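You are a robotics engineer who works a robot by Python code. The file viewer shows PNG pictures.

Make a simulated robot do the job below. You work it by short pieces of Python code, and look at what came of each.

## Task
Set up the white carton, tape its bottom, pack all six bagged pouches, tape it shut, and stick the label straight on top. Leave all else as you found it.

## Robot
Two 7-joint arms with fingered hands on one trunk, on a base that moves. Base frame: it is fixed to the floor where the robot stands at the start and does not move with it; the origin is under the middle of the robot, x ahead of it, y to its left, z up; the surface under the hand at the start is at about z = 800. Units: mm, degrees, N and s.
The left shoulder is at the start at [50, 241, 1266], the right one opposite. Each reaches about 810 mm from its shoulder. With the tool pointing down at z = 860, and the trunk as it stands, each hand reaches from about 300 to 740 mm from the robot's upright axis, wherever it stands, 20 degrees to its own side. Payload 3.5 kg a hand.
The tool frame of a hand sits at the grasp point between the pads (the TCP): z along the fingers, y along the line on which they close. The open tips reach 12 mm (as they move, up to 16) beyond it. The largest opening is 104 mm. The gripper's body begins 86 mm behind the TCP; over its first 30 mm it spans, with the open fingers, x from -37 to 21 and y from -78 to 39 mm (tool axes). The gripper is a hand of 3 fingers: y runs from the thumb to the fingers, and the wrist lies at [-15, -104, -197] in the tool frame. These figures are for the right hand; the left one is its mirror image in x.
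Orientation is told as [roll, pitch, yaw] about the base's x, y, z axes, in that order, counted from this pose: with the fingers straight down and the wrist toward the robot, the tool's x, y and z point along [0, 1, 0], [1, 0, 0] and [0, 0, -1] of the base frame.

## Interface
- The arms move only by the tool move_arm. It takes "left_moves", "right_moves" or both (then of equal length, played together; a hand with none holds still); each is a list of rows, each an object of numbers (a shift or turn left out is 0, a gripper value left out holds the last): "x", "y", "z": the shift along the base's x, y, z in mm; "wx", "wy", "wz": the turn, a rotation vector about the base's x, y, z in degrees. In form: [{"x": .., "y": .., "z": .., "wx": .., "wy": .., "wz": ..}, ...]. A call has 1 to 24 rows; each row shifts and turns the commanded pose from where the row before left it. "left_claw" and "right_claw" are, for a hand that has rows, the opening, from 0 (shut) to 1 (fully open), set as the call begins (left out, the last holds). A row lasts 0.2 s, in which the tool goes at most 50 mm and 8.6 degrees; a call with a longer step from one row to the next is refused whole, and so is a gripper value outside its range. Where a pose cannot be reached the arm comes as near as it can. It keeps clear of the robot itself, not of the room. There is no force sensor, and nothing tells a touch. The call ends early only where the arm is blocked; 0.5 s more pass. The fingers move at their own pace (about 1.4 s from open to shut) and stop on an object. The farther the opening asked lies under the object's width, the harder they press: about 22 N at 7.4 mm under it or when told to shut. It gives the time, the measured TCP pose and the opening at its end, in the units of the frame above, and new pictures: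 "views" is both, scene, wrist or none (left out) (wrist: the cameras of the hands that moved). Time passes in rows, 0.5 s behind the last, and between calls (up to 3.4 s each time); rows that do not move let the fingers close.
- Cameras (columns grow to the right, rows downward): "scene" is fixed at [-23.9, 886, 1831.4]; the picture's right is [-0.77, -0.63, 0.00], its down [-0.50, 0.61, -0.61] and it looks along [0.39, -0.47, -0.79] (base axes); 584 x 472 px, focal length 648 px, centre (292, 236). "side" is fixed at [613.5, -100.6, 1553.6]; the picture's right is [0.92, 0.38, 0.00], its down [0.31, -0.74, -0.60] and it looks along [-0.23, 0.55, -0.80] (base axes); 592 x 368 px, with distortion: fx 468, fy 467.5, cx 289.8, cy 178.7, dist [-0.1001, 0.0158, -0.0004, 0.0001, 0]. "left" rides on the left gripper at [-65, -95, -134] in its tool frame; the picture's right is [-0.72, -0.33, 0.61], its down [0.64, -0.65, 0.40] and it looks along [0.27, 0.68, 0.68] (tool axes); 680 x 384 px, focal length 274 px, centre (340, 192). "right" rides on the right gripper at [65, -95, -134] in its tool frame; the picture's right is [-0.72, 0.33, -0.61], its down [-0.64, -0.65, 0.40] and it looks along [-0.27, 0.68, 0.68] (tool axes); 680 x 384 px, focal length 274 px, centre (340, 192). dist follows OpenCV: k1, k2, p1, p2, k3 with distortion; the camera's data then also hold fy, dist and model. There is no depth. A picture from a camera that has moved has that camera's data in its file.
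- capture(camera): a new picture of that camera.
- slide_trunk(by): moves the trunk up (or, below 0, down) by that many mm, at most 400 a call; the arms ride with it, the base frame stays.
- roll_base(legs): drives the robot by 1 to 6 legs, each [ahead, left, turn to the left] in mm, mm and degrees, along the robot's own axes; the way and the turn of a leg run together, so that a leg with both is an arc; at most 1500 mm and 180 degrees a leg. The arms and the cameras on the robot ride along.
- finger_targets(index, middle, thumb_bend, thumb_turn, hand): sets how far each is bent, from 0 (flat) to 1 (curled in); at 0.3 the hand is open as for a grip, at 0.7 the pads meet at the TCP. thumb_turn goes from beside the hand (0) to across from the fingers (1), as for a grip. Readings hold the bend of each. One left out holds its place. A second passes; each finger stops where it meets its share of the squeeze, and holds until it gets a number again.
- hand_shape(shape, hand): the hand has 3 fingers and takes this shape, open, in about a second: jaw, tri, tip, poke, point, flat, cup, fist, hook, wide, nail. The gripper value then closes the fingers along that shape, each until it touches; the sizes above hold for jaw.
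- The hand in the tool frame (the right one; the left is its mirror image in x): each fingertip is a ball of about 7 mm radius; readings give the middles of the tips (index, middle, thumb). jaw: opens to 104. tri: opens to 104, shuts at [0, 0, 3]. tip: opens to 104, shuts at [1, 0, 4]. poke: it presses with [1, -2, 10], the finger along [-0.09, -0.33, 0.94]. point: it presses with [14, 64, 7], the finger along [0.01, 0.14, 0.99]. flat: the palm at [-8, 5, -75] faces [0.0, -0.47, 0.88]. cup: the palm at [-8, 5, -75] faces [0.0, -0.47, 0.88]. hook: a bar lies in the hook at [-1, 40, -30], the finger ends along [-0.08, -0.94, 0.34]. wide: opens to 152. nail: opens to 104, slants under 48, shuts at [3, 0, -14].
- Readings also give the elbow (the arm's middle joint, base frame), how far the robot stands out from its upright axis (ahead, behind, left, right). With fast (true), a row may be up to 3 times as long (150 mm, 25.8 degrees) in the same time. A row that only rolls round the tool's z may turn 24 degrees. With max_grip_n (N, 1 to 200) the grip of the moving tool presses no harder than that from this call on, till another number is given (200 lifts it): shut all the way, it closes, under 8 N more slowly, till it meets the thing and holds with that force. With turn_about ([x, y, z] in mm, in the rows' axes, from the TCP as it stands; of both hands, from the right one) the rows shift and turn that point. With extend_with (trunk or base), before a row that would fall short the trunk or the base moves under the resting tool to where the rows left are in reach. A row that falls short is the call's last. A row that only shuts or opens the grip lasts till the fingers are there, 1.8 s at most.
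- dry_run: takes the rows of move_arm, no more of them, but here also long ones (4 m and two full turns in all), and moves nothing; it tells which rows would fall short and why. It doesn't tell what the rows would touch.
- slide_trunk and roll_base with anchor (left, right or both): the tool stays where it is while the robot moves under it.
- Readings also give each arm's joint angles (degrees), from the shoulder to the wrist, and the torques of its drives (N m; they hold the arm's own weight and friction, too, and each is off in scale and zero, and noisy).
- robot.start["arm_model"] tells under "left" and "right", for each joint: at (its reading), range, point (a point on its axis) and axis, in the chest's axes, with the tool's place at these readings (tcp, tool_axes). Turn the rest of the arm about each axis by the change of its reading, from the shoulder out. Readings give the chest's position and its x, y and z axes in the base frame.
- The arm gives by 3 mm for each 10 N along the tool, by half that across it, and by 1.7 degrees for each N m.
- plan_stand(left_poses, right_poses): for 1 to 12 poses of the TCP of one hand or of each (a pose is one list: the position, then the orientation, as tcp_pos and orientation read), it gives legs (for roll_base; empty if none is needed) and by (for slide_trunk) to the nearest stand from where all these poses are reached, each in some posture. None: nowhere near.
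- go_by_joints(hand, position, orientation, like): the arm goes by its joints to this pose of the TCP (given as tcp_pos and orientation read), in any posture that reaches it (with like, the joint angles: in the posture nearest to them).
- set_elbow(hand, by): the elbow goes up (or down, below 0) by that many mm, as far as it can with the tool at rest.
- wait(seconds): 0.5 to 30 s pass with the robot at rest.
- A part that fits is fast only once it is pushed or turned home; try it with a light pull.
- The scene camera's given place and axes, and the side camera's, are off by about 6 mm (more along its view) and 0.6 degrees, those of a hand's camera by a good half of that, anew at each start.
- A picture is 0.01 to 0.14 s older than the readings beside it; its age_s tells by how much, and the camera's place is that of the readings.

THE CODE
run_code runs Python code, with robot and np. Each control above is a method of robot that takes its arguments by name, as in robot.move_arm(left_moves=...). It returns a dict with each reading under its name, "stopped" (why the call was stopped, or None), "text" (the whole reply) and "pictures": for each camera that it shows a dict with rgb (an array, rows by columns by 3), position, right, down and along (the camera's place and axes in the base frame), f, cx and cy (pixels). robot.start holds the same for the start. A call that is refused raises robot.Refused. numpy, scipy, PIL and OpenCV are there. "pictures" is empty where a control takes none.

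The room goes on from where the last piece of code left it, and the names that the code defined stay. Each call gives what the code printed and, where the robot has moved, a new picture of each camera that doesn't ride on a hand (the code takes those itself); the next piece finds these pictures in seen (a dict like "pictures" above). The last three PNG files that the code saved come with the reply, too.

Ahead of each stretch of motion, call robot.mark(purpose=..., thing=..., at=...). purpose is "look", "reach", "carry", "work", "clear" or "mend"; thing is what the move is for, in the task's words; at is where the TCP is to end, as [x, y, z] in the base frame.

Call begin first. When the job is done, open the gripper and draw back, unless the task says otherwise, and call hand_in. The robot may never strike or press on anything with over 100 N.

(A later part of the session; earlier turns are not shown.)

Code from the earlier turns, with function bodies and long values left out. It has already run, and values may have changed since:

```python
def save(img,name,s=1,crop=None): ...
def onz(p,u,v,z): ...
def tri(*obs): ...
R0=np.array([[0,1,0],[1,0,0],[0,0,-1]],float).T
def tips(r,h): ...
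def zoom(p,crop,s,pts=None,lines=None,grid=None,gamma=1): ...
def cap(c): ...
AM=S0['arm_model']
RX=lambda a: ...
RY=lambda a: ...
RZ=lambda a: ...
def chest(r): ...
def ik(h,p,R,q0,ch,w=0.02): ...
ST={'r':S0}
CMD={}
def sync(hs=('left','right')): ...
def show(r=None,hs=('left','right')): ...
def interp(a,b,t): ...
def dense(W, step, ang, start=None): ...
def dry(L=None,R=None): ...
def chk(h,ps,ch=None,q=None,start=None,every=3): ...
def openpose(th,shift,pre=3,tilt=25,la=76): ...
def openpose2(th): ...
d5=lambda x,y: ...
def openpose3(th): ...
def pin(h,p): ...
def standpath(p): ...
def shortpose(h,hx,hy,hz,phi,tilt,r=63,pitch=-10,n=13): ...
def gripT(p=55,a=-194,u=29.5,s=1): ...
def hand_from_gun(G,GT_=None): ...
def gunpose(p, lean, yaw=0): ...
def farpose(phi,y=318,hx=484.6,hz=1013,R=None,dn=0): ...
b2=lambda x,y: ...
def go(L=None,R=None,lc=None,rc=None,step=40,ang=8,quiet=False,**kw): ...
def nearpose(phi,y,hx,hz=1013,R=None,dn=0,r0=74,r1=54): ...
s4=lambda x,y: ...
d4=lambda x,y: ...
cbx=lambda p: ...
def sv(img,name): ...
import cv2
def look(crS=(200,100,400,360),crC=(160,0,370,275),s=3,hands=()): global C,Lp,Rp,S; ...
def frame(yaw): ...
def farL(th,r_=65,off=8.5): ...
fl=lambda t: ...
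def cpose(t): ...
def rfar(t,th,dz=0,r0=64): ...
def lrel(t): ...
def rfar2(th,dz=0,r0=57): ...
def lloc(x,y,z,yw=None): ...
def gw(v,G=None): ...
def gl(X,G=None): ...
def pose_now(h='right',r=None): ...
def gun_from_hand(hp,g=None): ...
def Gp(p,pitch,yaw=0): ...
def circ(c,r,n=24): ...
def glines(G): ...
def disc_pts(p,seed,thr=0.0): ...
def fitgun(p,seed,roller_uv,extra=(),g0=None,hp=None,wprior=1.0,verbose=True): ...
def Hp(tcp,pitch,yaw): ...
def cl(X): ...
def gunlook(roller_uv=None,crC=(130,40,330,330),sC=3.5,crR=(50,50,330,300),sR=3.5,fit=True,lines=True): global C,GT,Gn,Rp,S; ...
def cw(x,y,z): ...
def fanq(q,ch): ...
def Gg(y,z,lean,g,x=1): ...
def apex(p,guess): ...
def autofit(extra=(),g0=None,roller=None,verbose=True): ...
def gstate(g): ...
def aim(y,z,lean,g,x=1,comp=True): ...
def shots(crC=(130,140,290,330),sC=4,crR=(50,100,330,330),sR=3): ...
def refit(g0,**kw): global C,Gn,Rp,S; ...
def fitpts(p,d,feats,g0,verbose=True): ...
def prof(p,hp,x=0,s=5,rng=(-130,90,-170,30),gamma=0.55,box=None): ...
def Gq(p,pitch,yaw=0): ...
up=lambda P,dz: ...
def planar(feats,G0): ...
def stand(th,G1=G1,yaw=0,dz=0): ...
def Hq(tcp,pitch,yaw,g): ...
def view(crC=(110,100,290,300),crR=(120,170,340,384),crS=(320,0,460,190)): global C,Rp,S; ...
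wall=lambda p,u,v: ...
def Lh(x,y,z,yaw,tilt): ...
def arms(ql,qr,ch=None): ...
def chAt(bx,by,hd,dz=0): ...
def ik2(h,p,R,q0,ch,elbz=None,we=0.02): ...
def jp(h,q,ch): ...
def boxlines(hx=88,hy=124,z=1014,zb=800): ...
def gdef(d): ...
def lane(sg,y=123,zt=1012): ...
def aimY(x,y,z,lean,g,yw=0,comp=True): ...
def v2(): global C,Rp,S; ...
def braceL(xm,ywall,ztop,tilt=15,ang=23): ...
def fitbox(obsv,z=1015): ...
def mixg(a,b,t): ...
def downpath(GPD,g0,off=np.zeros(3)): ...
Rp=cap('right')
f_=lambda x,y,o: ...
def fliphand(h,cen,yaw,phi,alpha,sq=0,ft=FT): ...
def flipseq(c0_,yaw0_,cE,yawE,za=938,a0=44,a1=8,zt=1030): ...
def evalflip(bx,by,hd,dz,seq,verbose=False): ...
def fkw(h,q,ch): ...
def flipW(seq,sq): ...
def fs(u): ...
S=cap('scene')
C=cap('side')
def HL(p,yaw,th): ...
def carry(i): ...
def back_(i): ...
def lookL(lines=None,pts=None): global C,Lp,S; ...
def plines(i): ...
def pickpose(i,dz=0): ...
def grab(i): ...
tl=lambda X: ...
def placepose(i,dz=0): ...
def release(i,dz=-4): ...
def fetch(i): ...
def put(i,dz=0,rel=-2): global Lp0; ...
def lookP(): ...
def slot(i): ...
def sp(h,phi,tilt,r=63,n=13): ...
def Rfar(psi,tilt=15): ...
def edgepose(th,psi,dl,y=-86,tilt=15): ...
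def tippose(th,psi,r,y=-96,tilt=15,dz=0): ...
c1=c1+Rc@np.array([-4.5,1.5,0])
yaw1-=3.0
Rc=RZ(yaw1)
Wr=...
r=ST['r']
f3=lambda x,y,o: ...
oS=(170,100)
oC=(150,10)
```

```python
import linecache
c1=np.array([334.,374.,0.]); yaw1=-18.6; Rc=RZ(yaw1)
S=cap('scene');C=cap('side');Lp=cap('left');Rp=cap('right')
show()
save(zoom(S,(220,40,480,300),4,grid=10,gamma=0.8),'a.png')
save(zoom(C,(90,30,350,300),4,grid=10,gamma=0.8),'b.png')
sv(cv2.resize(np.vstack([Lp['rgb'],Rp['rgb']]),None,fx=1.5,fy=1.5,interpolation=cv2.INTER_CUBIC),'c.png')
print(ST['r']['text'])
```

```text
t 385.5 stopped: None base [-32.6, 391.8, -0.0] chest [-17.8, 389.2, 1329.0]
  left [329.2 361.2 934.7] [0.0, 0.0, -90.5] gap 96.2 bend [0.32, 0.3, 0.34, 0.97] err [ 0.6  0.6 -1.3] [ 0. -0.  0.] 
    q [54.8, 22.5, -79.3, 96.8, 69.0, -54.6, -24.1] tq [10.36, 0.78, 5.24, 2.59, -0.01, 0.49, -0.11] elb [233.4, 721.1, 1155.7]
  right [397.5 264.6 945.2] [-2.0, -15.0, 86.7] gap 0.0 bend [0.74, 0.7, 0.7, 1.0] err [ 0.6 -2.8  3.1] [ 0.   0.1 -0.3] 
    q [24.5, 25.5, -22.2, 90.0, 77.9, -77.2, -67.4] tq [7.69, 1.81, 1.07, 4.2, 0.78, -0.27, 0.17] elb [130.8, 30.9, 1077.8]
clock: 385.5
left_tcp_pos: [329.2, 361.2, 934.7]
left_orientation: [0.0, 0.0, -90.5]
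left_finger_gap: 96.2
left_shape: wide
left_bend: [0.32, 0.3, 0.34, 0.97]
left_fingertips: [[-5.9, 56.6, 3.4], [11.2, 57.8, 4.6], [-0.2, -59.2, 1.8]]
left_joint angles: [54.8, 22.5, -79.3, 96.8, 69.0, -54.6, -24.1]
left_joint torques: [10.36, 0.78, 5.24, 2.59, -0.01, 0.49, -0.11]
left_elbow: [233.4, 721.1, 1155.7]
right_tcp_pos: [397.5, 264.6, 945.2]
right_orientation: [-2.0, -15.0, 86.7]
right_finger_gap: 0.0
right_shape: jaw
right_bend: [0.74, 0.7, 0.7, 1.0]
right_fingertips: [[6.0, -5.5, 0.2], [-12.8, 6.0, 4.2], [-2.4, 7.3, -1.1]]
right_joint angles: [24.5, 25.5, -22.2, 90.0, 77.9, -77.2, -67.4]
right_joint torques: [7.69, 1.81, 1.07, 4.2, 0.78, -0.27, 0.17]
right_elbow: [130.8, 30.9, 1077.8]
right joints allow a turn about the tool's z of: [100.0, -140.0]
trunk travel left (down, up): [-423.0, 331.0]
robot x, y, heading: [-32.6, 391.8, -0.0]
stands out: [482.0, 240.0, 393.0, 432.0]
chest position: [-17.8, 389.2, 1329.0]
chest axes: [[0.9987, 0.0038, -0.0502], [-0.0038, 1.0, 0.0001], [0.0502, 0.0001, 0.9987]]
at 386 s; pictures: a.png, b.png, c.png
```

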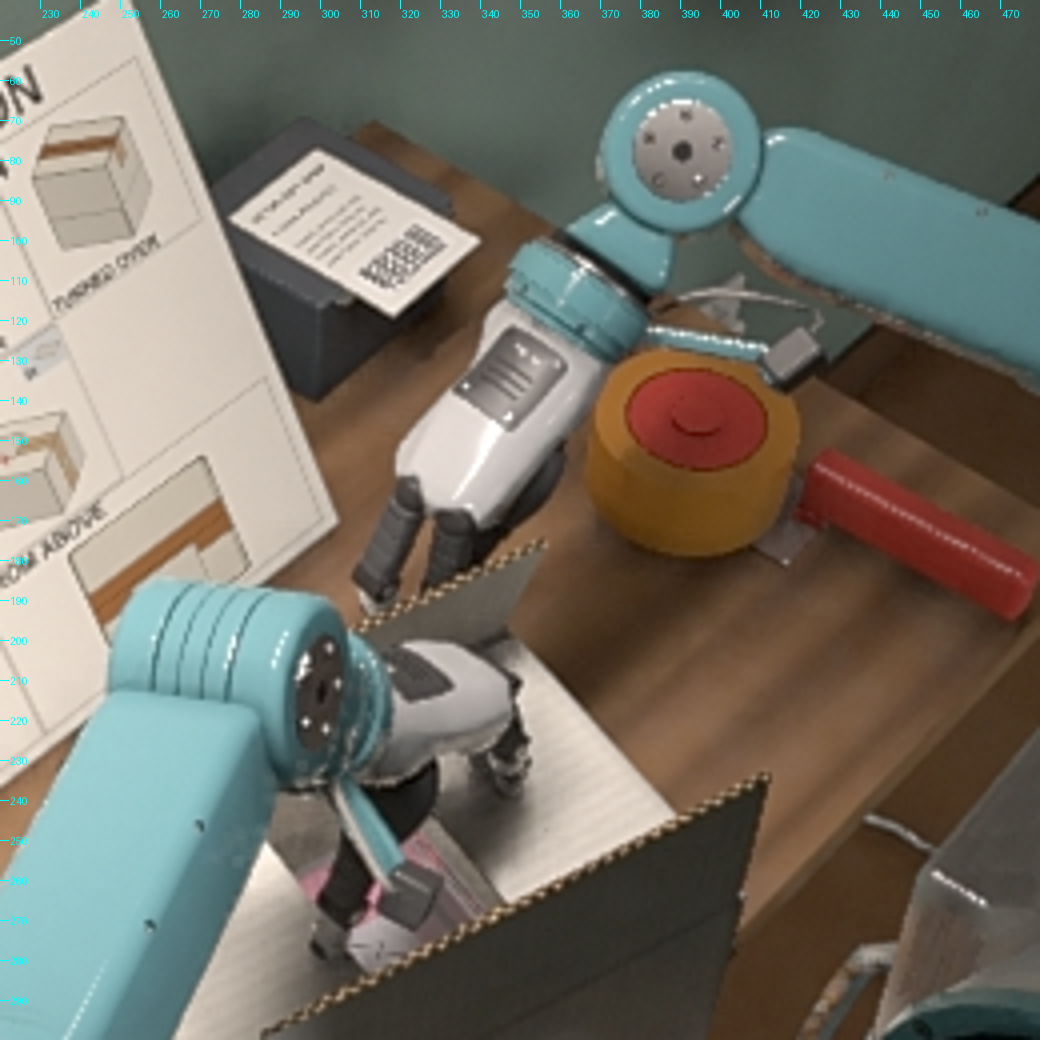

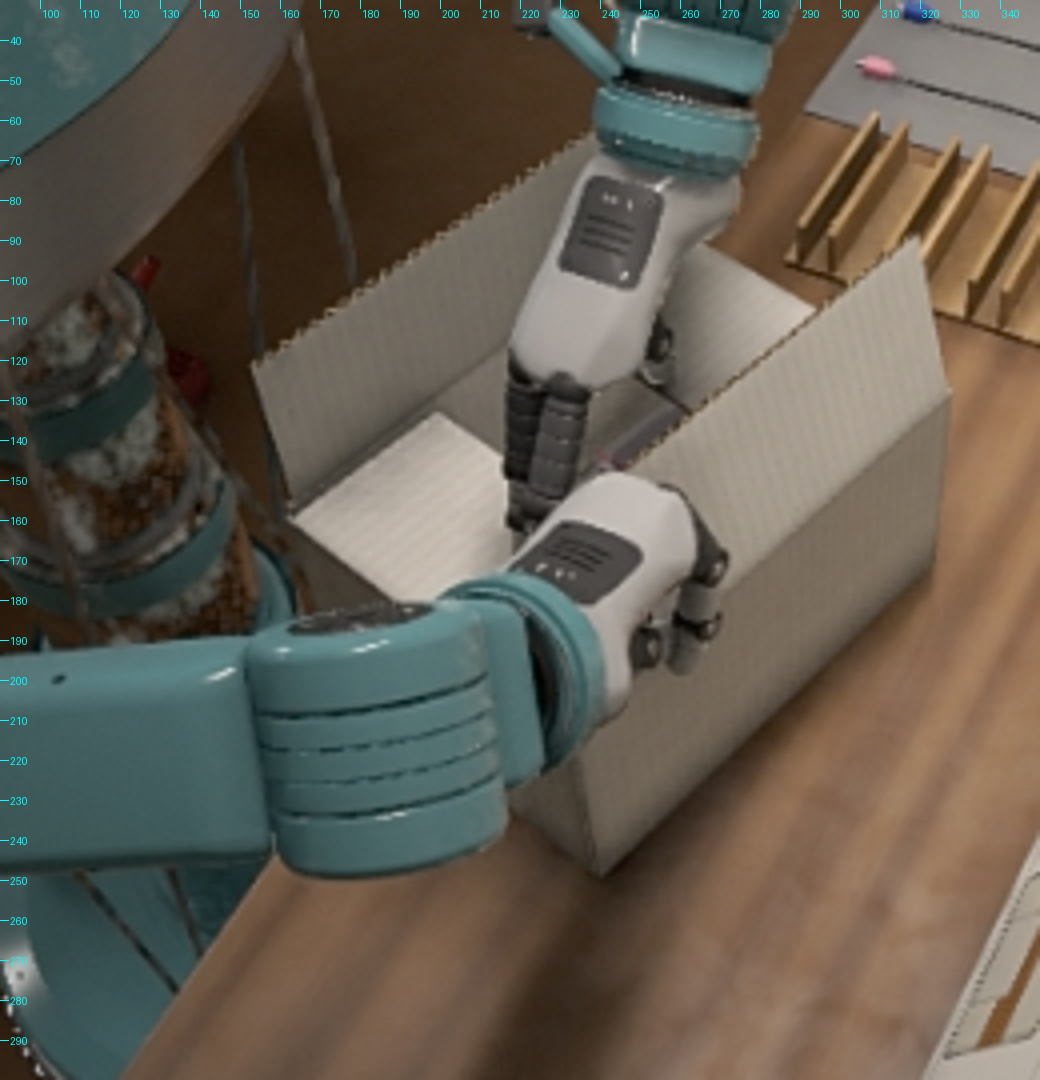

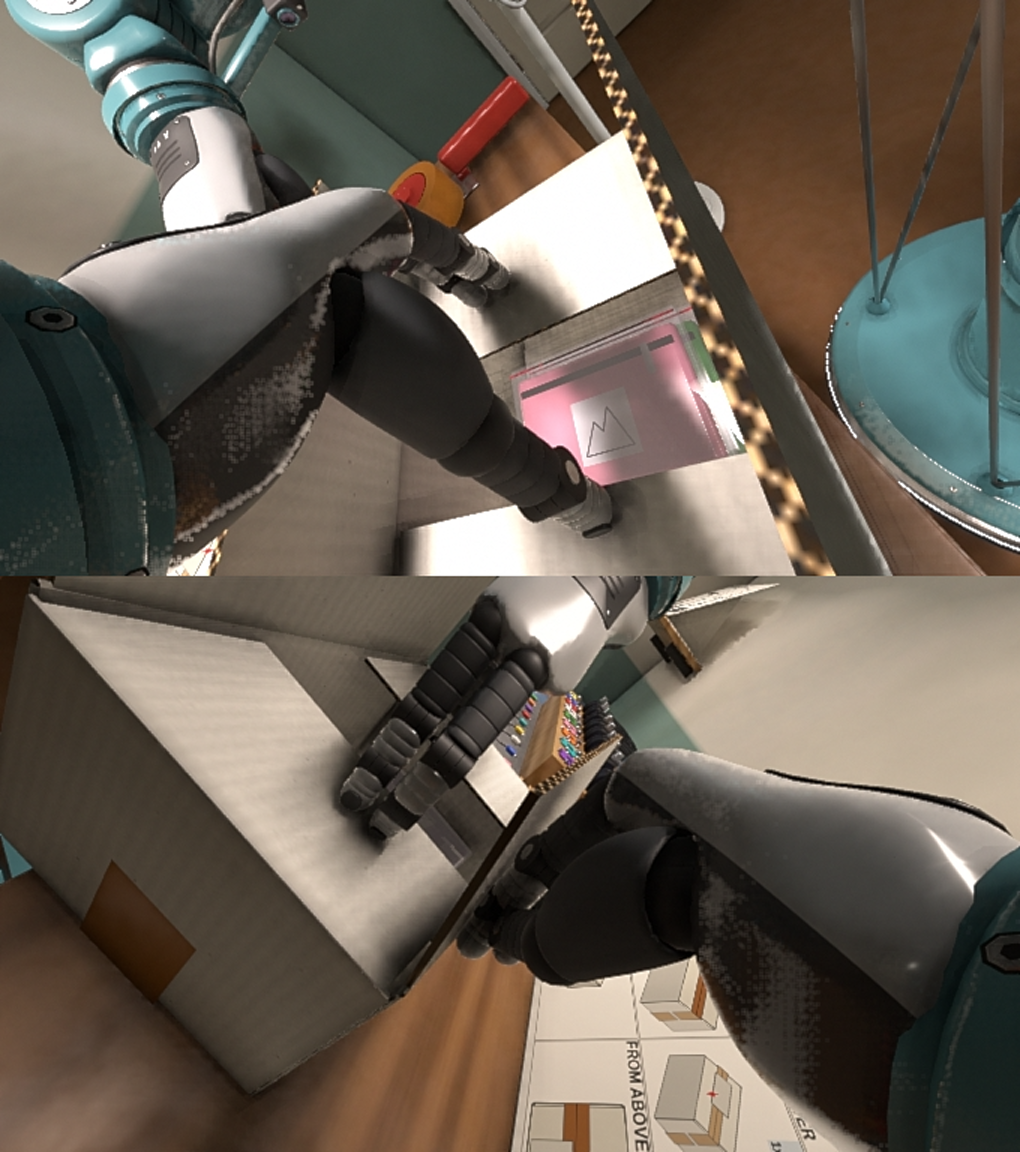

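```python
keys=sorted([k for k in linecache.cache if str(k).startswith('code')],key=lambda k:int(k[4:]))
print(AM['right']['range'])
def Rp_(tilt,pitch=0,Rc_=None): return (Rc if Rc_ is None else Rc_)@RY(pitch)@RX(tilt)@R0
q0=np.array(ST['r']['right_joint angles'])
for tilt in (10,20,30):
    print('tilt',tilt)
    ps=[(np.array([421,257,965.]),CMD['right'][1]),(np.array([425,255,1050.]),RZ(-20)@CMD['right'][1]),(cw(0,-110,1050),Rp_(tilt)),(cw(0,-100,985),Rp_(tilt))]
    chk('right',ps,every=3)
    dry(R=ps)
```

```text
[[-66.0, 170.0], [-23.0, 147.0], [-147.0, 147.0], [2.0, 144.0], [-164.0, 164.0], [-115.0, 115.0], [-172.0, 172.0]]
tilt 10
r 0 [421. 257. 965.] [ 31.  26. -24.  86.  81. -78. -68.] e0.0 elb [ 155.   26. 1096.]
r 3 [ 404.  257. 1050.] [ 22.  32. -19. 119.  57. -72. -15.] e0.0 elb [ 114.   -1. 1089.]
r 6 [ 341.  265. 1050.] [ 12.  24. -27. 141.  14. -93.  36.] e0.0 elb [  75.   38. 1055.]
r 7 [ 320.  267. 1050.] [  13.   16.  -31.  142.    0. -107.   44.] e9.6 elb [  80.   82. 1043.]
r 8 [ 299.  270. 1050.] [   4.   -6.  -29.  142.  -28. -112.   32.] e12.2 elb [  33.  193. 1030.]
r 9 [ 301.  274. 1017.] [  -5.   -4.  -28.  142.  -26. -101.   34.] e0.0 elb [ -12.  182. 1027.]
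r 10 [302. 279. 985.] [ -8.  -1. -29. 137. -25. -94.  39.] e0.0 elb [ -28.  168. 1027.]
right hand would fall short: row 3 (row 3: joint 4 at its end (1 is at the shoulder); short by 28.0 mm and 18.0 degrees; another posture of the arm reaches the last pose; with extend_with the robot looks for a place from which the rows are in reach)
right fingertips at the last pose, as now bent (base frame): [[299.0, 286.0, 987.0], [304.0, 266.0, 980.0], [308.0, 274.0, 987.0]]
tilt 20
r 0 [421. 257. 965.] [ 31.  26. -24.  86.  81. -78. -68.] e0.0 elb [ 155.   26. 1096.]
r 3 [ 404.  257. 1050.] [ 21.  32. -18. 118.  59. -71. -16.] e0.0 elb [ 112.   -2. 1089.]
r 6 [ 341.  265. 1050.] [  6.  23. -19. 141.  19. -86.  33.] e0.0 elb [  47.   42. 1048.]
r 7 [ 320.  267. 1050.] [  7.  15. -22. 142.   9. -97.  43.] e16.5 elb [  51.   79. 1037.]
r 8 [ 299.  270. 1050.] [   5.    2.  -26.  142.  -12. -109.   44.] e27.2 elb [  42.  153. 1027.]
r 9 [ 301.  274. 1017.] [ -3.   7. -27. 142. -12. -96.  49.] e11.9 elb [  -4.  126. 1026.]
r 10 [302. 279. 985.] [ -9.   9. -27. 140. -13. -86.  51.] e0.0 elb [ -34.  112. 1030.]
right hand would fall short: row 3, 4 (row 3: joint 4 at its end (1 is at the shoulder); short by 34.0 mm and 23.0 degrees; another posture of the arm reaches the last pose; with extend_with the robot looks for a place from which the rows are in reach)
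right fingertips at the last pose, as now bent (base frame): [[299.0, 286.0, 988.0], [304.0, 268.0, 978.0], [308.0, 274.0, 986.0]]
tilt 30
r 0 [421. 257. 965.] [ 31.  26. -24.  86.  81. -78. -68.] e0.0 elb [ 155.   26. 1096.]
r 3 [ 404.  257. 1050.] [ 21.  32. -17. 117.  61. -70. -17.] e0.0 elb [ 110.   -2. 1088.]
r 6 [ 341.  265. 1050.] [  1.  21. -12. 141.  26. -79.  29.] e0.0 elb [  21.   47. 1043.]
r 7 [ 320.  267. 1050.] [ -2.  13. -11. 142.  18. -86.  37.] e17.2 elb [   8.   88. 1031.]
r 8 [ 299.  270. 1050.] [ -1.   4. -14. 142.   5. -97.  45.] e36.7 elb [  11.  137. 1025.]
r 9 [ 301.  274. 1017.] [-10.  11. -19. 142.   1. -82.  52.] e17.8 elb [ -36.  103. 1031.]
r 10 [302. 279. 985.] [-15.  12. -21. 141.  -4. -74.  54.] e0.0 elb [ -64.   95. 1037.]
right hand would fall short: row 3, 4 (row 3: joint 4 at its end (1 is at the shoulder); short by 32.0 mm and 21.0 degrees; another posture of the arm reaches the last pose; with extend_with the robot looks for a place from which the rows are in reach)
right fingertips at the last pose, as now bent (base frame): [[298.0, 285.0, 989.0], [304.0, 269.0, 976.0], [308.0, 274.0, 986.0]]
at 386 s; pictures: scene, side
```

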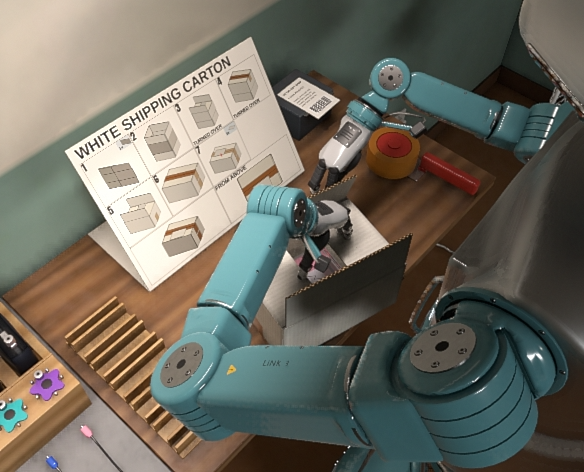

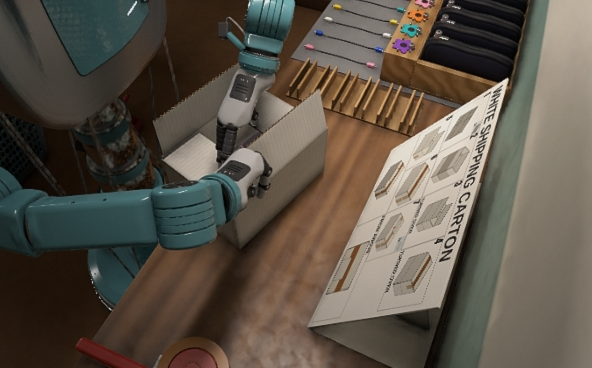

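```python
ch0=chest(ST['r']); bnow=np.array([-32.6,391.8,0])
def chB(bx,by,dz=0): return (ch0[0]+np.array([bx,by,dz])-bnow,ch0[1])
for b in ((-97,494),(-125,494),(-150,460)):
    ch=chB(*b); print('base',b)
    ql=np.array(ST['r']['left_joint angles']); qr=q0.copy()
    pre=(np.array([425,255,1050.]),CMD['right'][1])
    for t in np.linspace(0,1,5):
        cht=chB(*(bnow[:2]+(np.array(b)-bnow[:2])*t))
        ql,e=ik('left',*CMD['left'],ql,cht); qr,e2=ik('right',*CMD['right'],qr,cht)
    print(' left',ql.round(),e.round(1),'right',qr.round(),e2.round(1))
    for tilt in (15,):
        ps=[(np.array([421,257,965.]),CMD['right'][1]),(np.array([420,255,1040.]),RZ(-20)@CMD['right'][1]),(cw(0,-110,1035),Rp_(tilt)),(cw(0,-100,985),Rp_(tilt)),(np.array([362,270,980.]),Rp_(tilt,0,np.eye(3))),(np.array([362,270,940.]),Rp_(tilt,0,np.eye(3)))]
        qe=chk('right',ps,ch=ch,q=qr,every=2)
        print(fanq(qe,ch)[0],arms(ql,qe,ch))
```

```text
base (-97, 494)
 left [ 60.  -1. -78.  63.  76. -54. -36.] 0.0 right [ 40.  32. -28.  62.  92. -81. -87.] 0.0
r 0 [421. 257. 965.] [ 47.  31. -30.  55.  94. -83. -88.] e0.0 elb [ 142.  108. 1155.]
r 2 [ 420.  255. 1040.] [ 39.  42. -26.  85.  90. -69. -54.] e0.0 elb [  97.   59. 1156.]
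r 4 [ 380.  260. 1038.] [ 22.  47. -19. 109.  67. -59. -10.] e0.0 elb [  36.   36. 1138.]
r 6 [ 339.  265. 1037.] [ 11.  42. -12. 127.  39. -71.  30.] e0.0 elb [  -1.   54. 1106.]
r 8 [ 299.  270. 1035.] [ 10.  38. -18. 138.  19. -93.  62.] e0.0 elb [  -3.   74. 1089.]
r 10 [332. 275. 982.] [ 12.  40. -23. 124.  23. -75.  54.] e0.0 elb [   1.   66. 1096.]
r 12 [362. 270. 940.] [ 15.  40. -26. 110.  31. -62.  40.] e0.0 elb [  15.   67. 1100.]
293 (np.float64(97.0), array([328.6, 360.6, 936. ]), array([362., 270., 940.]))
base (-125, 494)
 left [ 62.  -5. -76.  52.  82. -54. -45.] 0.0 right [ 47.  27. -29.  49.  91. -82. -92.] 0.0
r 0 [421. 257. 965.] [ 55.  26. -32.  38.  92. -84. -95.] e0.0 elb [ 147.  135. 1178.]
r 2 [ 420.  255. 1040.] [ 45.  38. -28.  76.  89. -71. -58.] e0.0 elb [  94.   75. 1163.]
r 4 [ 380.  260. 1038.] [ 29.  45. -22. 102.  68. -59. -13.] e0.0 elb [  31.   46. 1140.]
r 6 [ 339.  265. 1037.] [ 17.  41. -16. 121.  40. -70.  29.] e0.0 elb [  -5.   59. 1109.]
r 8 [ 299.  270. 1035.] [ 16.  37. -21. 132.  20. -91.  62.] e0.0 elb [  -8.   78. 1093.]
r 10 [332. 275. 982.] [ 17.  39. -26. 118.  25. -74.  53.] e0.0 elb [  -4.   72. 1099.]
r 12 [362. 270. 940.] [ 21.  38. -28. 104.  33. -61.  38.] e0.0 elb [  10.   76. 1101.]
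303 (np.float64(97.0), array([328.6, 360.6, 936. ]), array([362., 270., 940.]))
base (-150, 460)
 left [ 63.  -3. -74.  49.  85. -56. -52.] 0.0 right [ 53.  20. -30.  38.  88. -81. -94.] 0.0
r 0 [421. 257. 965.] [  65.   16.  -32.   18.   88.  -83. -103.] e0.2 elb [ 157.  149. 1212.]
r 2 [ 420.  255. 1040.] [ 49.  31. -29.  70.  84. -71. -58.] e0.0 elb [  94.   72. 1162.]
r 4 [ 380.  260. 1038.] [ 33.  37. -24.  98.  62. -62. -12.] e0.0 elb [  35.   46. 1127.]
r 6 [ 339.  265. 1037.] [ 23.  33. -19. 116.  34. -74.  28.] e0.0 elb [   0.   62. 1094.]
r 8 [ 299.  270. 1035.] [ 21.  29. -25. 127.  15. -94.  60.] e0.0 elb [  -3.   83. 1080.]
r 10 [332. 275. 982.] [ 23.  31. -29. 113.  21. -77.  52.] e0.0 elb [  -1.   73. 1087.]
r 12 [362. 270. 940.] [ 26.  31. -31.  98.  29. -63.  38.] e0.0 elb [  12.   74. 1093.]
299 (np.float64(97.0), array([328.6, 360.6, 936. ]), array([362., 270., 940.]))
at 386 s; pictures: none, as the robot has not moved
```

```python
robot.mark(purpose='mend',thing='long top flaps',at=[405,245,1050])
Rr0=CMD['right'][1]
ok=go(R=[(np.array([415,258,955.]),Rr0),(np.array([423,254,1000.]),Rr0),(np.array([420,248,1038.]),RZ(-8)@Rr0),(np.array([405,245,1052.]),RZ(-32)@Rr0)],step=[20,45,40,30],ang=8.3)
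if ok:
    b=ST['r']['robot x, y, heading']
    r=robot.roll_base(legs=[[-97-b[0],494-b[1],0]],anchor='both');ST['r']=r; keep=dict(CMD); sync(); print(r['text'].split('chest axes')[-1]); show()
S=cap('scene');C=cap('side');Lp=cap('left');Rp=cap('right')
save(zoom(S,(220,120,480,380),4,grid=10,gamma=0.8),'a.png')
save(zoom(C,(90,30,350,300),4,grid=10,gamma=0.8),'b.png')
sv(cv2.resize(np.vstack([Lp['rgb'],Rp['rgb']]),None,fx=1.5,fy=1.5,interpolation=cv2.INTER_CUBIC),'c.png')
```

```text
t 387.7 stopped: None base [-32.6, 391.9, -0.0] chest [-17.9, 389.4, 1328.9]
  right [ 404.9  244.5 1053.6] [-1.9, -14.8, 54.7] gap 0.0 bend [0.73, 0.7, 0.7, 1.0] err [-0.1 -0.5  1.6] [-0.1  0.2 -0.3] 
    q [19.3, 29.8, -13.8, 120.0, 57.2, -74.7, -21.0] tq [9.39, 2.0, 2.6, 3.58, 0.31, 0.75, 0.03] elb [106.1, 3.3, 1082.3]
: [[0.9987, 0.0037, -0.0502], [-0.0037, 1.0, -0.0001], [0.0502, 0.0003, 0.9987]]
t 391.1 stopped: None base [-98.9, 491.2, 0.4] chest [-83.7, 492.6, 1328.6]
  left [330.1 362.1 934.6] [0.0, 0.0, -90.5] gap 102.5 bend [0.31, 0.31, 0.33, 0.97] err [0. 0. 0.] [0. 0. 0.] 
    q [59.6, -1.7, -76.7, 62.6, 75.3, -54.7, -36.6] tq [11.56, -1.91, 4.26, 2.65, 0.18, 0.2, -0.02] elb [192.4, 700.4, 1167.2]
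  right [ 403.5  245.7 1053.7] [-2.1, -14.8, 55.0] gap 0.0 bend [0.73, 0.7, 0.7, 1.0] err [0. 0. 0.] [0. 0. 0.] 
    q [27.1, 35.3, -7.0, 98.4, 72.0, -75.4, -39.7] tq [10.81, 5.22, 3.61, 4.02, 0.53, 0.6, 0.02] elb [67.0, 82.0, 1115.0]
at 391 s; pictures: scene, side, a.png, b.png, c.png
```

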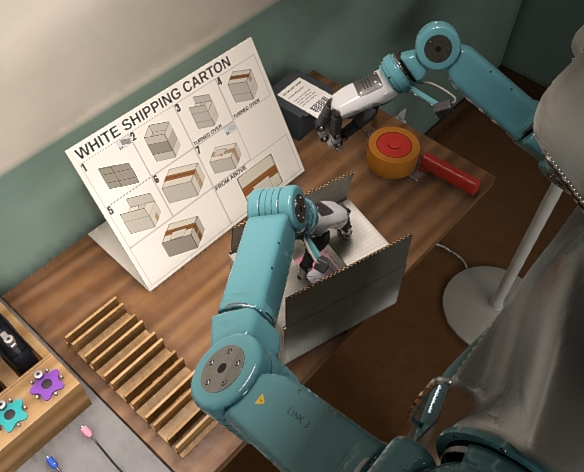

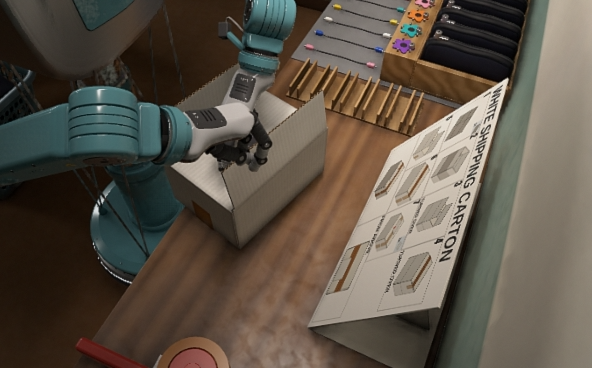

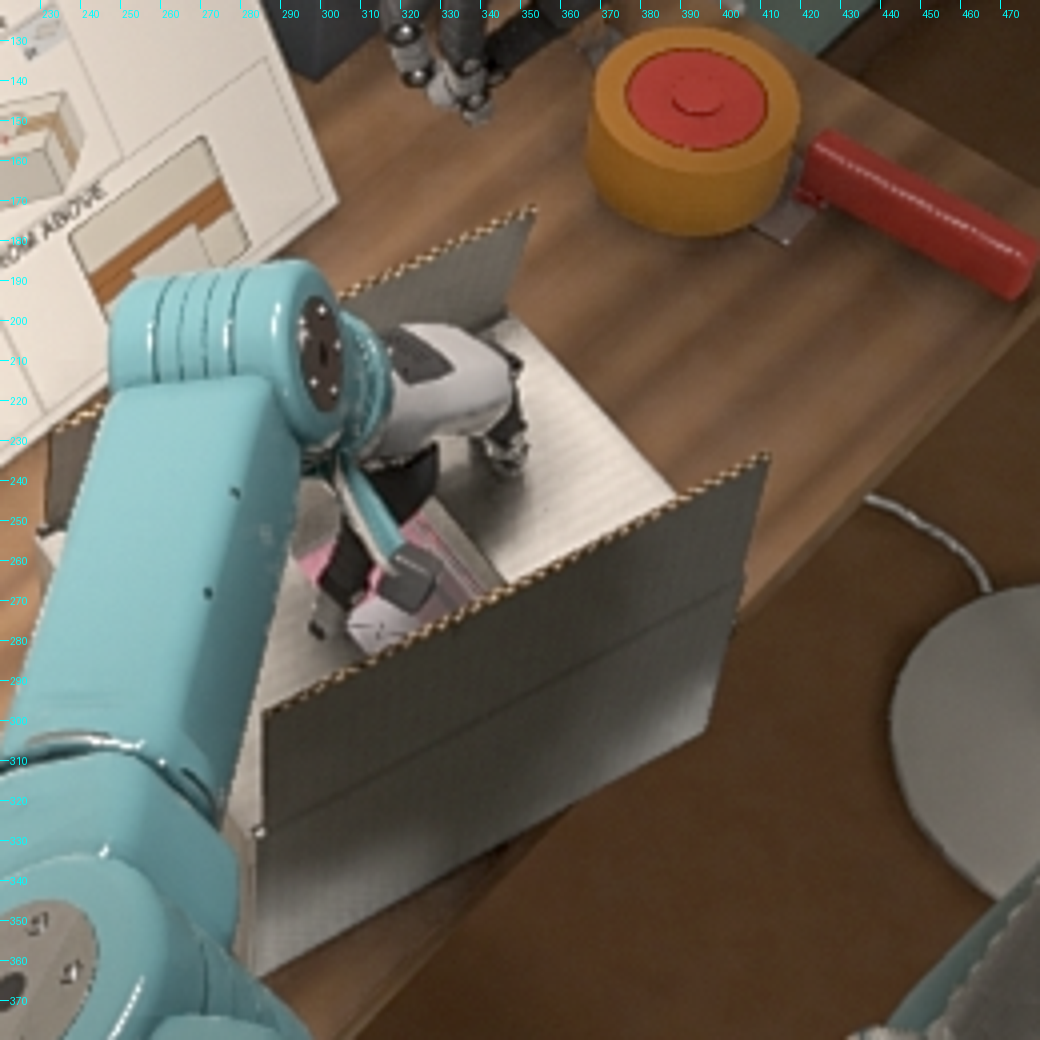

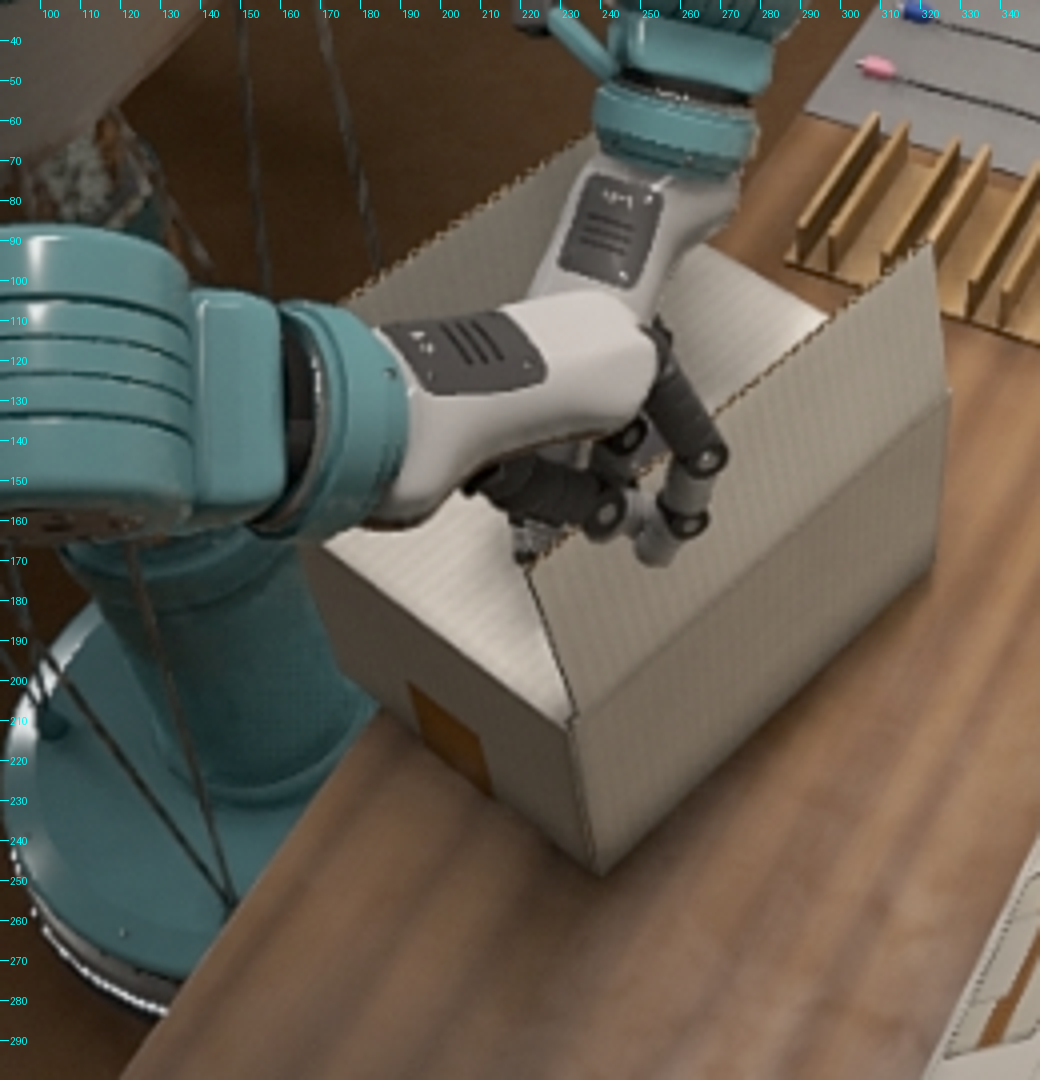

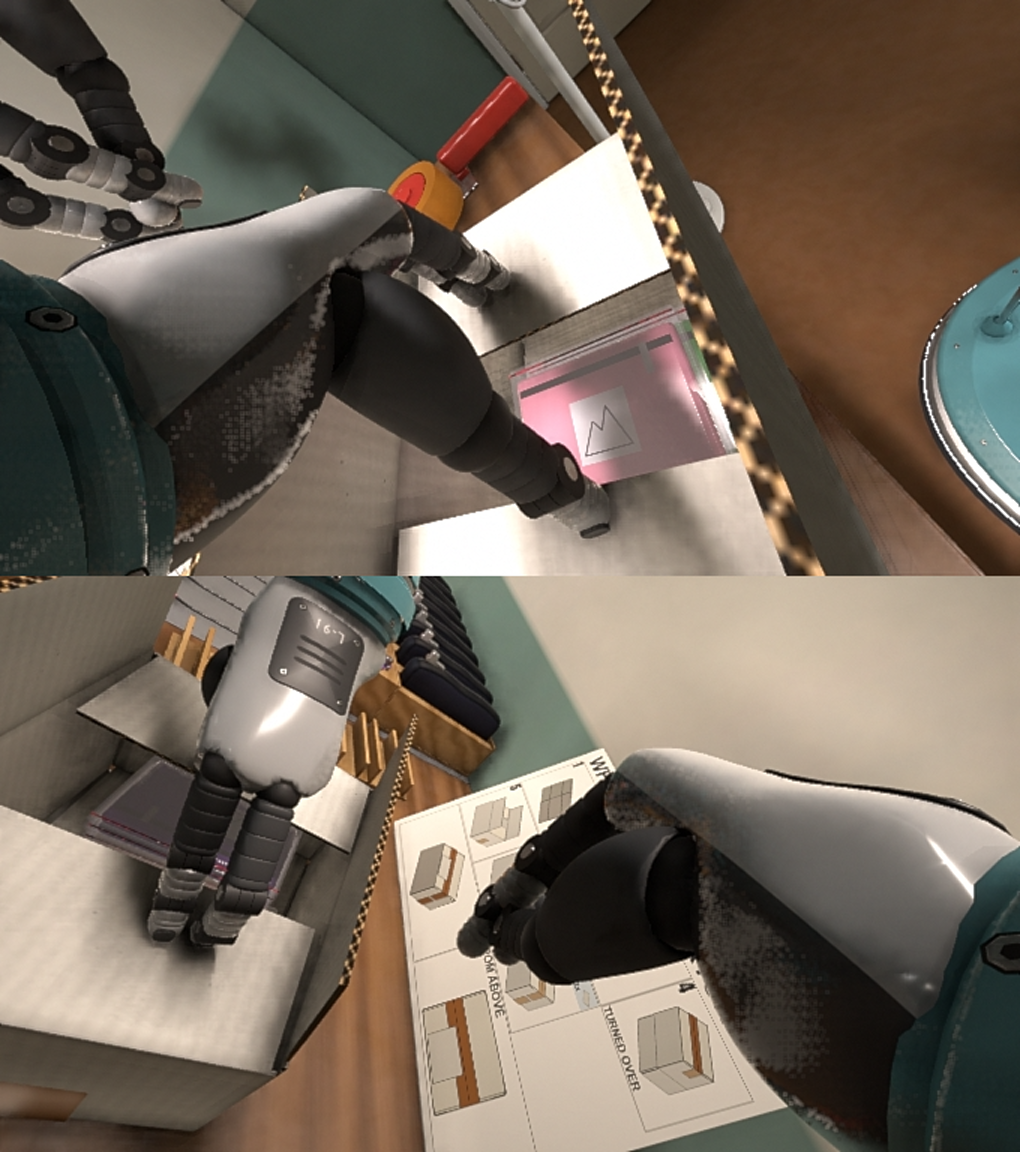

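```python
s4=lambda x,y:(S,220+x/4,120+y/4); d4=lambda x,y:(C,90+x/4,30+y/4); r15=lambda x,y:(Rp,x/1.5,(y-576)/1.5)
for nm,o in (('far-right top',[s4(535,207),d4(524,570),r15(343,985)]),('far-left top',[s4(47,433),d4(930,243),r15(416,714)]),('far-right hinge',[s4(506,315),d4(574,720),r15(280,1072)])):
    X,e=tri(*o); print(nm,cl(X).round(1),np.round(e,1))
print('near tops',cl(onz(*s4(770,455),1013)).round(1),cl(onz(*s4(262,712),1013)).round(1),'hinge',cl(onz(*s4(744,580),930)).round(1),cl(onz(*s4(258,832),930)).round(1))
robot.mark(purpose='reach',thing='long top flaps',at=cw(-10,-100,985).round().tolist())
r=robot.hand_shape(shape='wide',hand='right');ST['r']=r;print(r['right_fingertips'],r['right_bend'],r['right_finger_gap'])
print([cl(t).round(1) for t in tips(r,'left')])
```

```text
far-right top [  69.3 -114.6 1012.7] [0.9 1.3 0.8]
far-left top [  71.6  119.7 1012.3] [0.4 1.5 1.5]
far-right hinge [  83.8 -116.8  926.2] [1.3 1.1 1.9]
near tops [ -86.5 -117.2 1013. ] [ -82.5  114.6 1013. ] hinge [ -90.4 -117.2  930. ] [-85.6 118.1 930. ]
[[7.0, 79.9, -11.7], [-10.6, 77.6, -9.4], [-1.5, -80.3, -11.4]] [0.16, 0.19, 0.0, 1.0] 145.4
[array([ 11.6, -68.4, 931.9]), array([ 27.8, -64.7, 931.7]), array([-18.6,  43.8, 933.3])]
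at 392 s; pictures: scene, side
```

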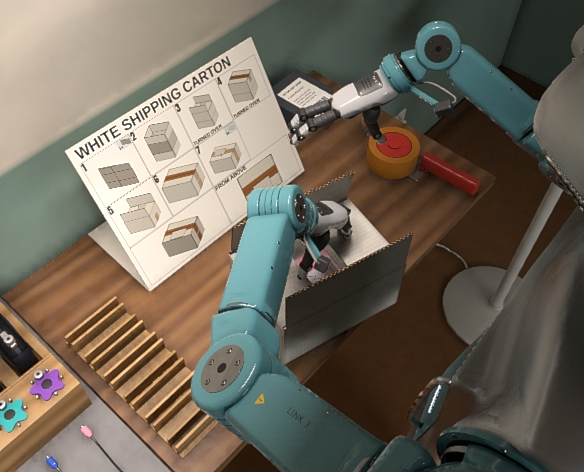

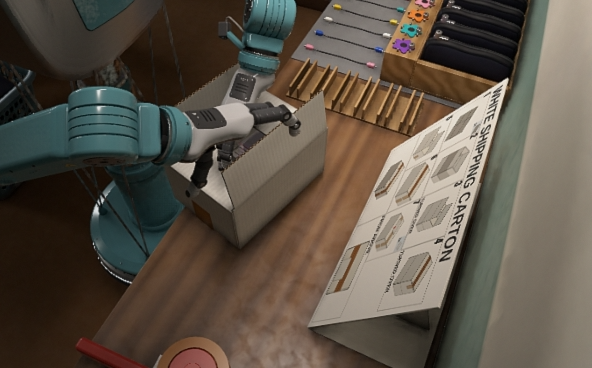

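```python
r=robot.finger_targets(index=0.0,middle=0.0,hand='right');ST['r']=r;print(r['right_fingertips'],r['right_bend'],r['right_finger_gap']);show()
```

```text
[[10.7, 96.4, -24.0], [-11.2, 91.9, -9.4], [0.1, -84.4, -14.7]] [0.01, 0.11, 0.0, 1.0] 164.8
t 393.3 stopped: None base [-99.0, 491.2, 0.4] chest [-83.6, 492.6, 1328.6]
  left [329.5 362.  935.3] [0.0, 0.0, -90.4] gap 102.5 bend [0.31, 0.31, 0.33, 0.97] err [-0.6 -0.1  0.7] [0.  0.  0.1] 
    q [59.6, -1.6, -76.7, 62.7, 75.2, -54.7, -36.4] tq [11.99, -2.19, 4.39, 2.85, 0.27, 0.2, -0.03] elb [192.4, 700.4, 1167.2]
  right [ 403.5  245.5 1053.6] [-2.0, -14.8, 54.9] gap 164.8 bend [0.01, 0.11, 0.0, 1.0] err [ 0.  -0.2 -0.1] [ 0.1  0.1 -0.1] 
    q [27.1, 35.3, -6.9, 98.4, 72.0, -75.4, -39.7] tq [10.7, 4.42, 3.74, 3.81, 0.43, 0.57, -0.01] elb [64.4, 82.4, 1109.4]
at 393 s; pictures: scene, side
```

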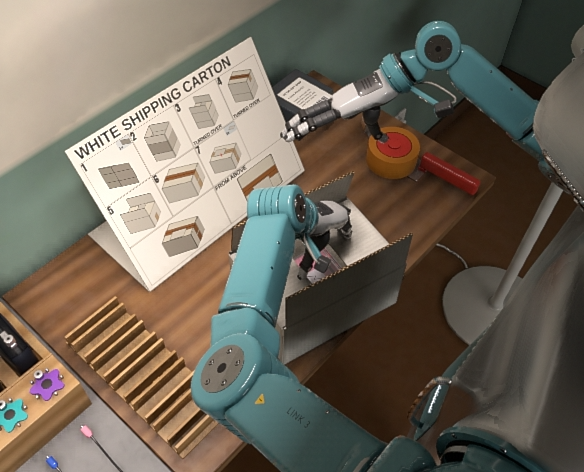

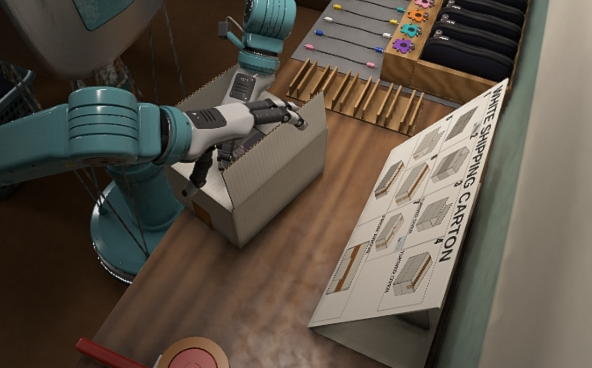

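```python
r=robot.capture(camera='right'); print(r.get('right_fingertips'),r.get('right_bend'))
thR=np.array([0.1,-84.4,-14.7])
def thp(x,y,z,pitch,tilt=10):
    R=Rp_(tilt,pitch); return (cw(x,y,z)-R@thR,R)
Wr=[thp(-101,-100,1050,-8),thp(-101,-95,1025,-10),thp(-100,-95,1002,-10)]
mid=interp(CMD['right'],Wr[0],0.5); mid=(mid[0]+[0,-12,12],mid[1])
ft=np.array(ST['r']['right_fingertips'])
for p,R in dense({'right':[mid]+Wr},30,8.3)['right']: print(cl(p).round(),[cl(p+R@t).round().tolist() for t in ft])
chk('right',[mid]+Wr,every=3); dry(R=[mid]+Wr)
```

```text
None None
[  95. -102. 1055.] [[121.0, -18.0, 1103.0], [140.0, -27.0, 1088.0], [61.0, -179.0, 1048.0]]
[  84. -104. 1057.] [[120.0, -24.0, 1105.0], [139.0, -36.0, 1090.0], [40.0, -177.0, 1050.0]]
[  72. -106. 1059.] [[120.0, -32.0, 1107.0], [136.0, -45.0, 1091.0], [19.0, -173.0, 1052.0]]
[  61. -108. 1061.] [[118.0, -41.0, 1108.0], [132.0, -56.0, 1091.0], [-0.0, -168.0, 1055.0]]
[  50. -110. 1063.] [[115.0, -51.0, 1109.0], [127.0, -68.0, 1092.0], [-19.0, -162.0, 1057.0]]
[  37. -107. 1060.] [[110.0, -57.0, 1105.0], [119.0, -75.0, 1087.0], [-38.0, -150.0, 1055.0]]
[  24. -105. 1056.] [[104.0, -65.0, 1101.0], [110.0, -84.0, 1083.0], [-55.0, -138.0, 1054.0]]
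[  11. -102. 1053.] [[96.0, -73.0, 1096.0], [100.0, -92.0, 1078.0], [-72.0, -126.0, 1052.0]]
[  -2. -100. 1050.] [[87.0, -82.0, 1091.0], [88.0, -101.0, 1073.0], [-87.0, -113.0, 1051.0]]
[ -15.  -98. 1047.] [[77.0, -91.0, 1086.0], [75.0, -110.0, 1067.0], [-101.0, -100.0, 1050.0]]
[ -15.  -93. 1025.] [[75.0, -86.0, 1067.0], [74.0, -105.0, 1049.0], [-101.0, -95.0, 1025.0]]
[ -14.  -93. 1002.] [[76.0, -86.0, 1044.0], [75.0, -105.0, 1026.0], [-100.0, -95.0, 1002.0]]
r 0 [ 384.  248. 1057.] [ 20.  35.  -4. 110.  63. -72. -23.] e0.0 elb [  37.   79. 1100.]
r 3 [ 327.  265. 1057.] [  7.  28.  -4. 135.  25. -83.  22.] e0.0 elb [ -16.  114. 1062.]
r 5 [ 288.  286. 1047.] [  5.  16. -15. 142.  -5. -99.  40.] e5.0 elb [ -25.  178. 1036.]
r 6 [ 290.  291. 1025.] [ -1.  15. -17. 141.  -9. -90.  41.] e0.0 elb [ -55.  180. 1033.]
r 7 [ 291.  291. 1002.] [ -4.  15. -17. 138. -11. -84.  42.] e0.0 elb [ -71.  180. 1033.]
every row is in reach
right fingertips at the last pose, as now bent (base frame): [[378.0, 268.0, 1044.0], [371.0, 250.0, 1026.0], [209.0, 315.0, 1002.0]]
at 393 s; pictures: scene, side
```

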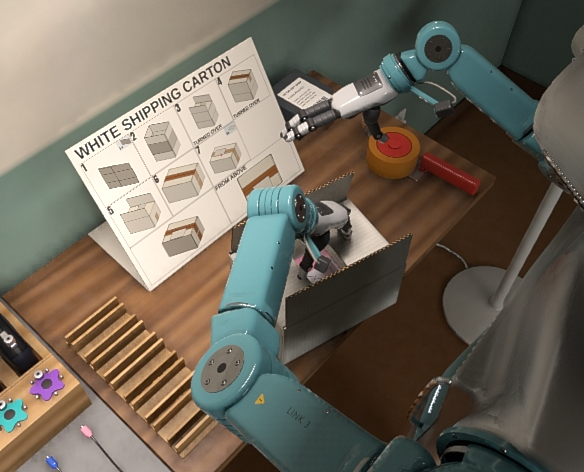

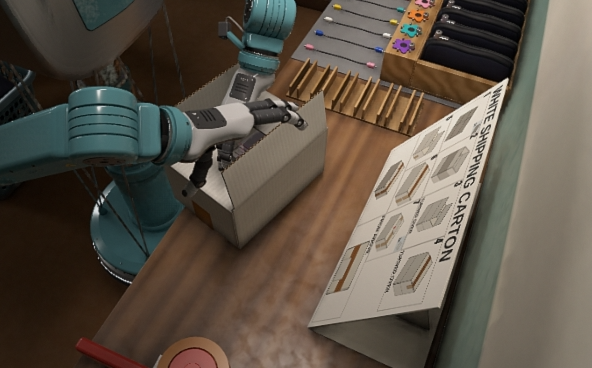

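```python
Wr=[mid,thp(-101,-101,1040,-8),thp(-101,-96,1020,-9),thp(-100,-95,1002,-9)]
robot.mark(purpose='reach',thing='long top flaps',at=Wr[-1][0].round().tolist())
go(R=Wr,step=[30,30,20,18],ang=8.3)
r=ST['r'];print(r['right_fingertips'],[cl(t).round(1) for t in tips(r,'right')])
def look2(crS=(240,140,440,340),crC=(120,50,350,280)):
    global S,C,Lp,Rp
    S=cap('scene');C=cap('side');Lp=cap('left');Rp=cap('right')
    save(zoom(S,crS,5,grid=10,gamma=0.75),'a.png');save(zoom(C,crC,4.5,grid=10,gamma=0.75),'b.png')
    sv(cv2.resize(np.vstack([Lp['rgb'],Rp['rgb']]),None,fx=1.5,fy=1.5,interpolation=cv2.INTER_CUBIC),'c.png')
look2()
```

```text
t 396.5 stopped: None base [-99.0, 491.2, 0.4] chest [-84.0, 492.9, 1328.3]
  right [ 290.2  290.6 1004.5] [10.1, -8.4, -18.6] gap 165.4 bend [0.01, 0.0, 0.0, 1.0] err [-0.7 -0.3  3.6] [0.3 0.5 0. ] 
    q [-3.6, 13.0, -14.8, 138.3, -9.2, -86.5, 39.2] tq [3.37, 0.24, 0.7, 2.22, -0.21, 0.35, -0.12] elb [-66.6, 190.0, 1030.7]
[[10.7, 96.4, -24.0], [-11.3, 105.9, -19.0], [1.0, -84.6, -14.8]] [array([  76.7,  -86.7, 1043.8]), array([  87.4, -107.5, 1036.5]), array([-100.8,  -94.6, 1006.7])]
at 397 s; pictures: scene, side, a.png, b.png, c.png
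```

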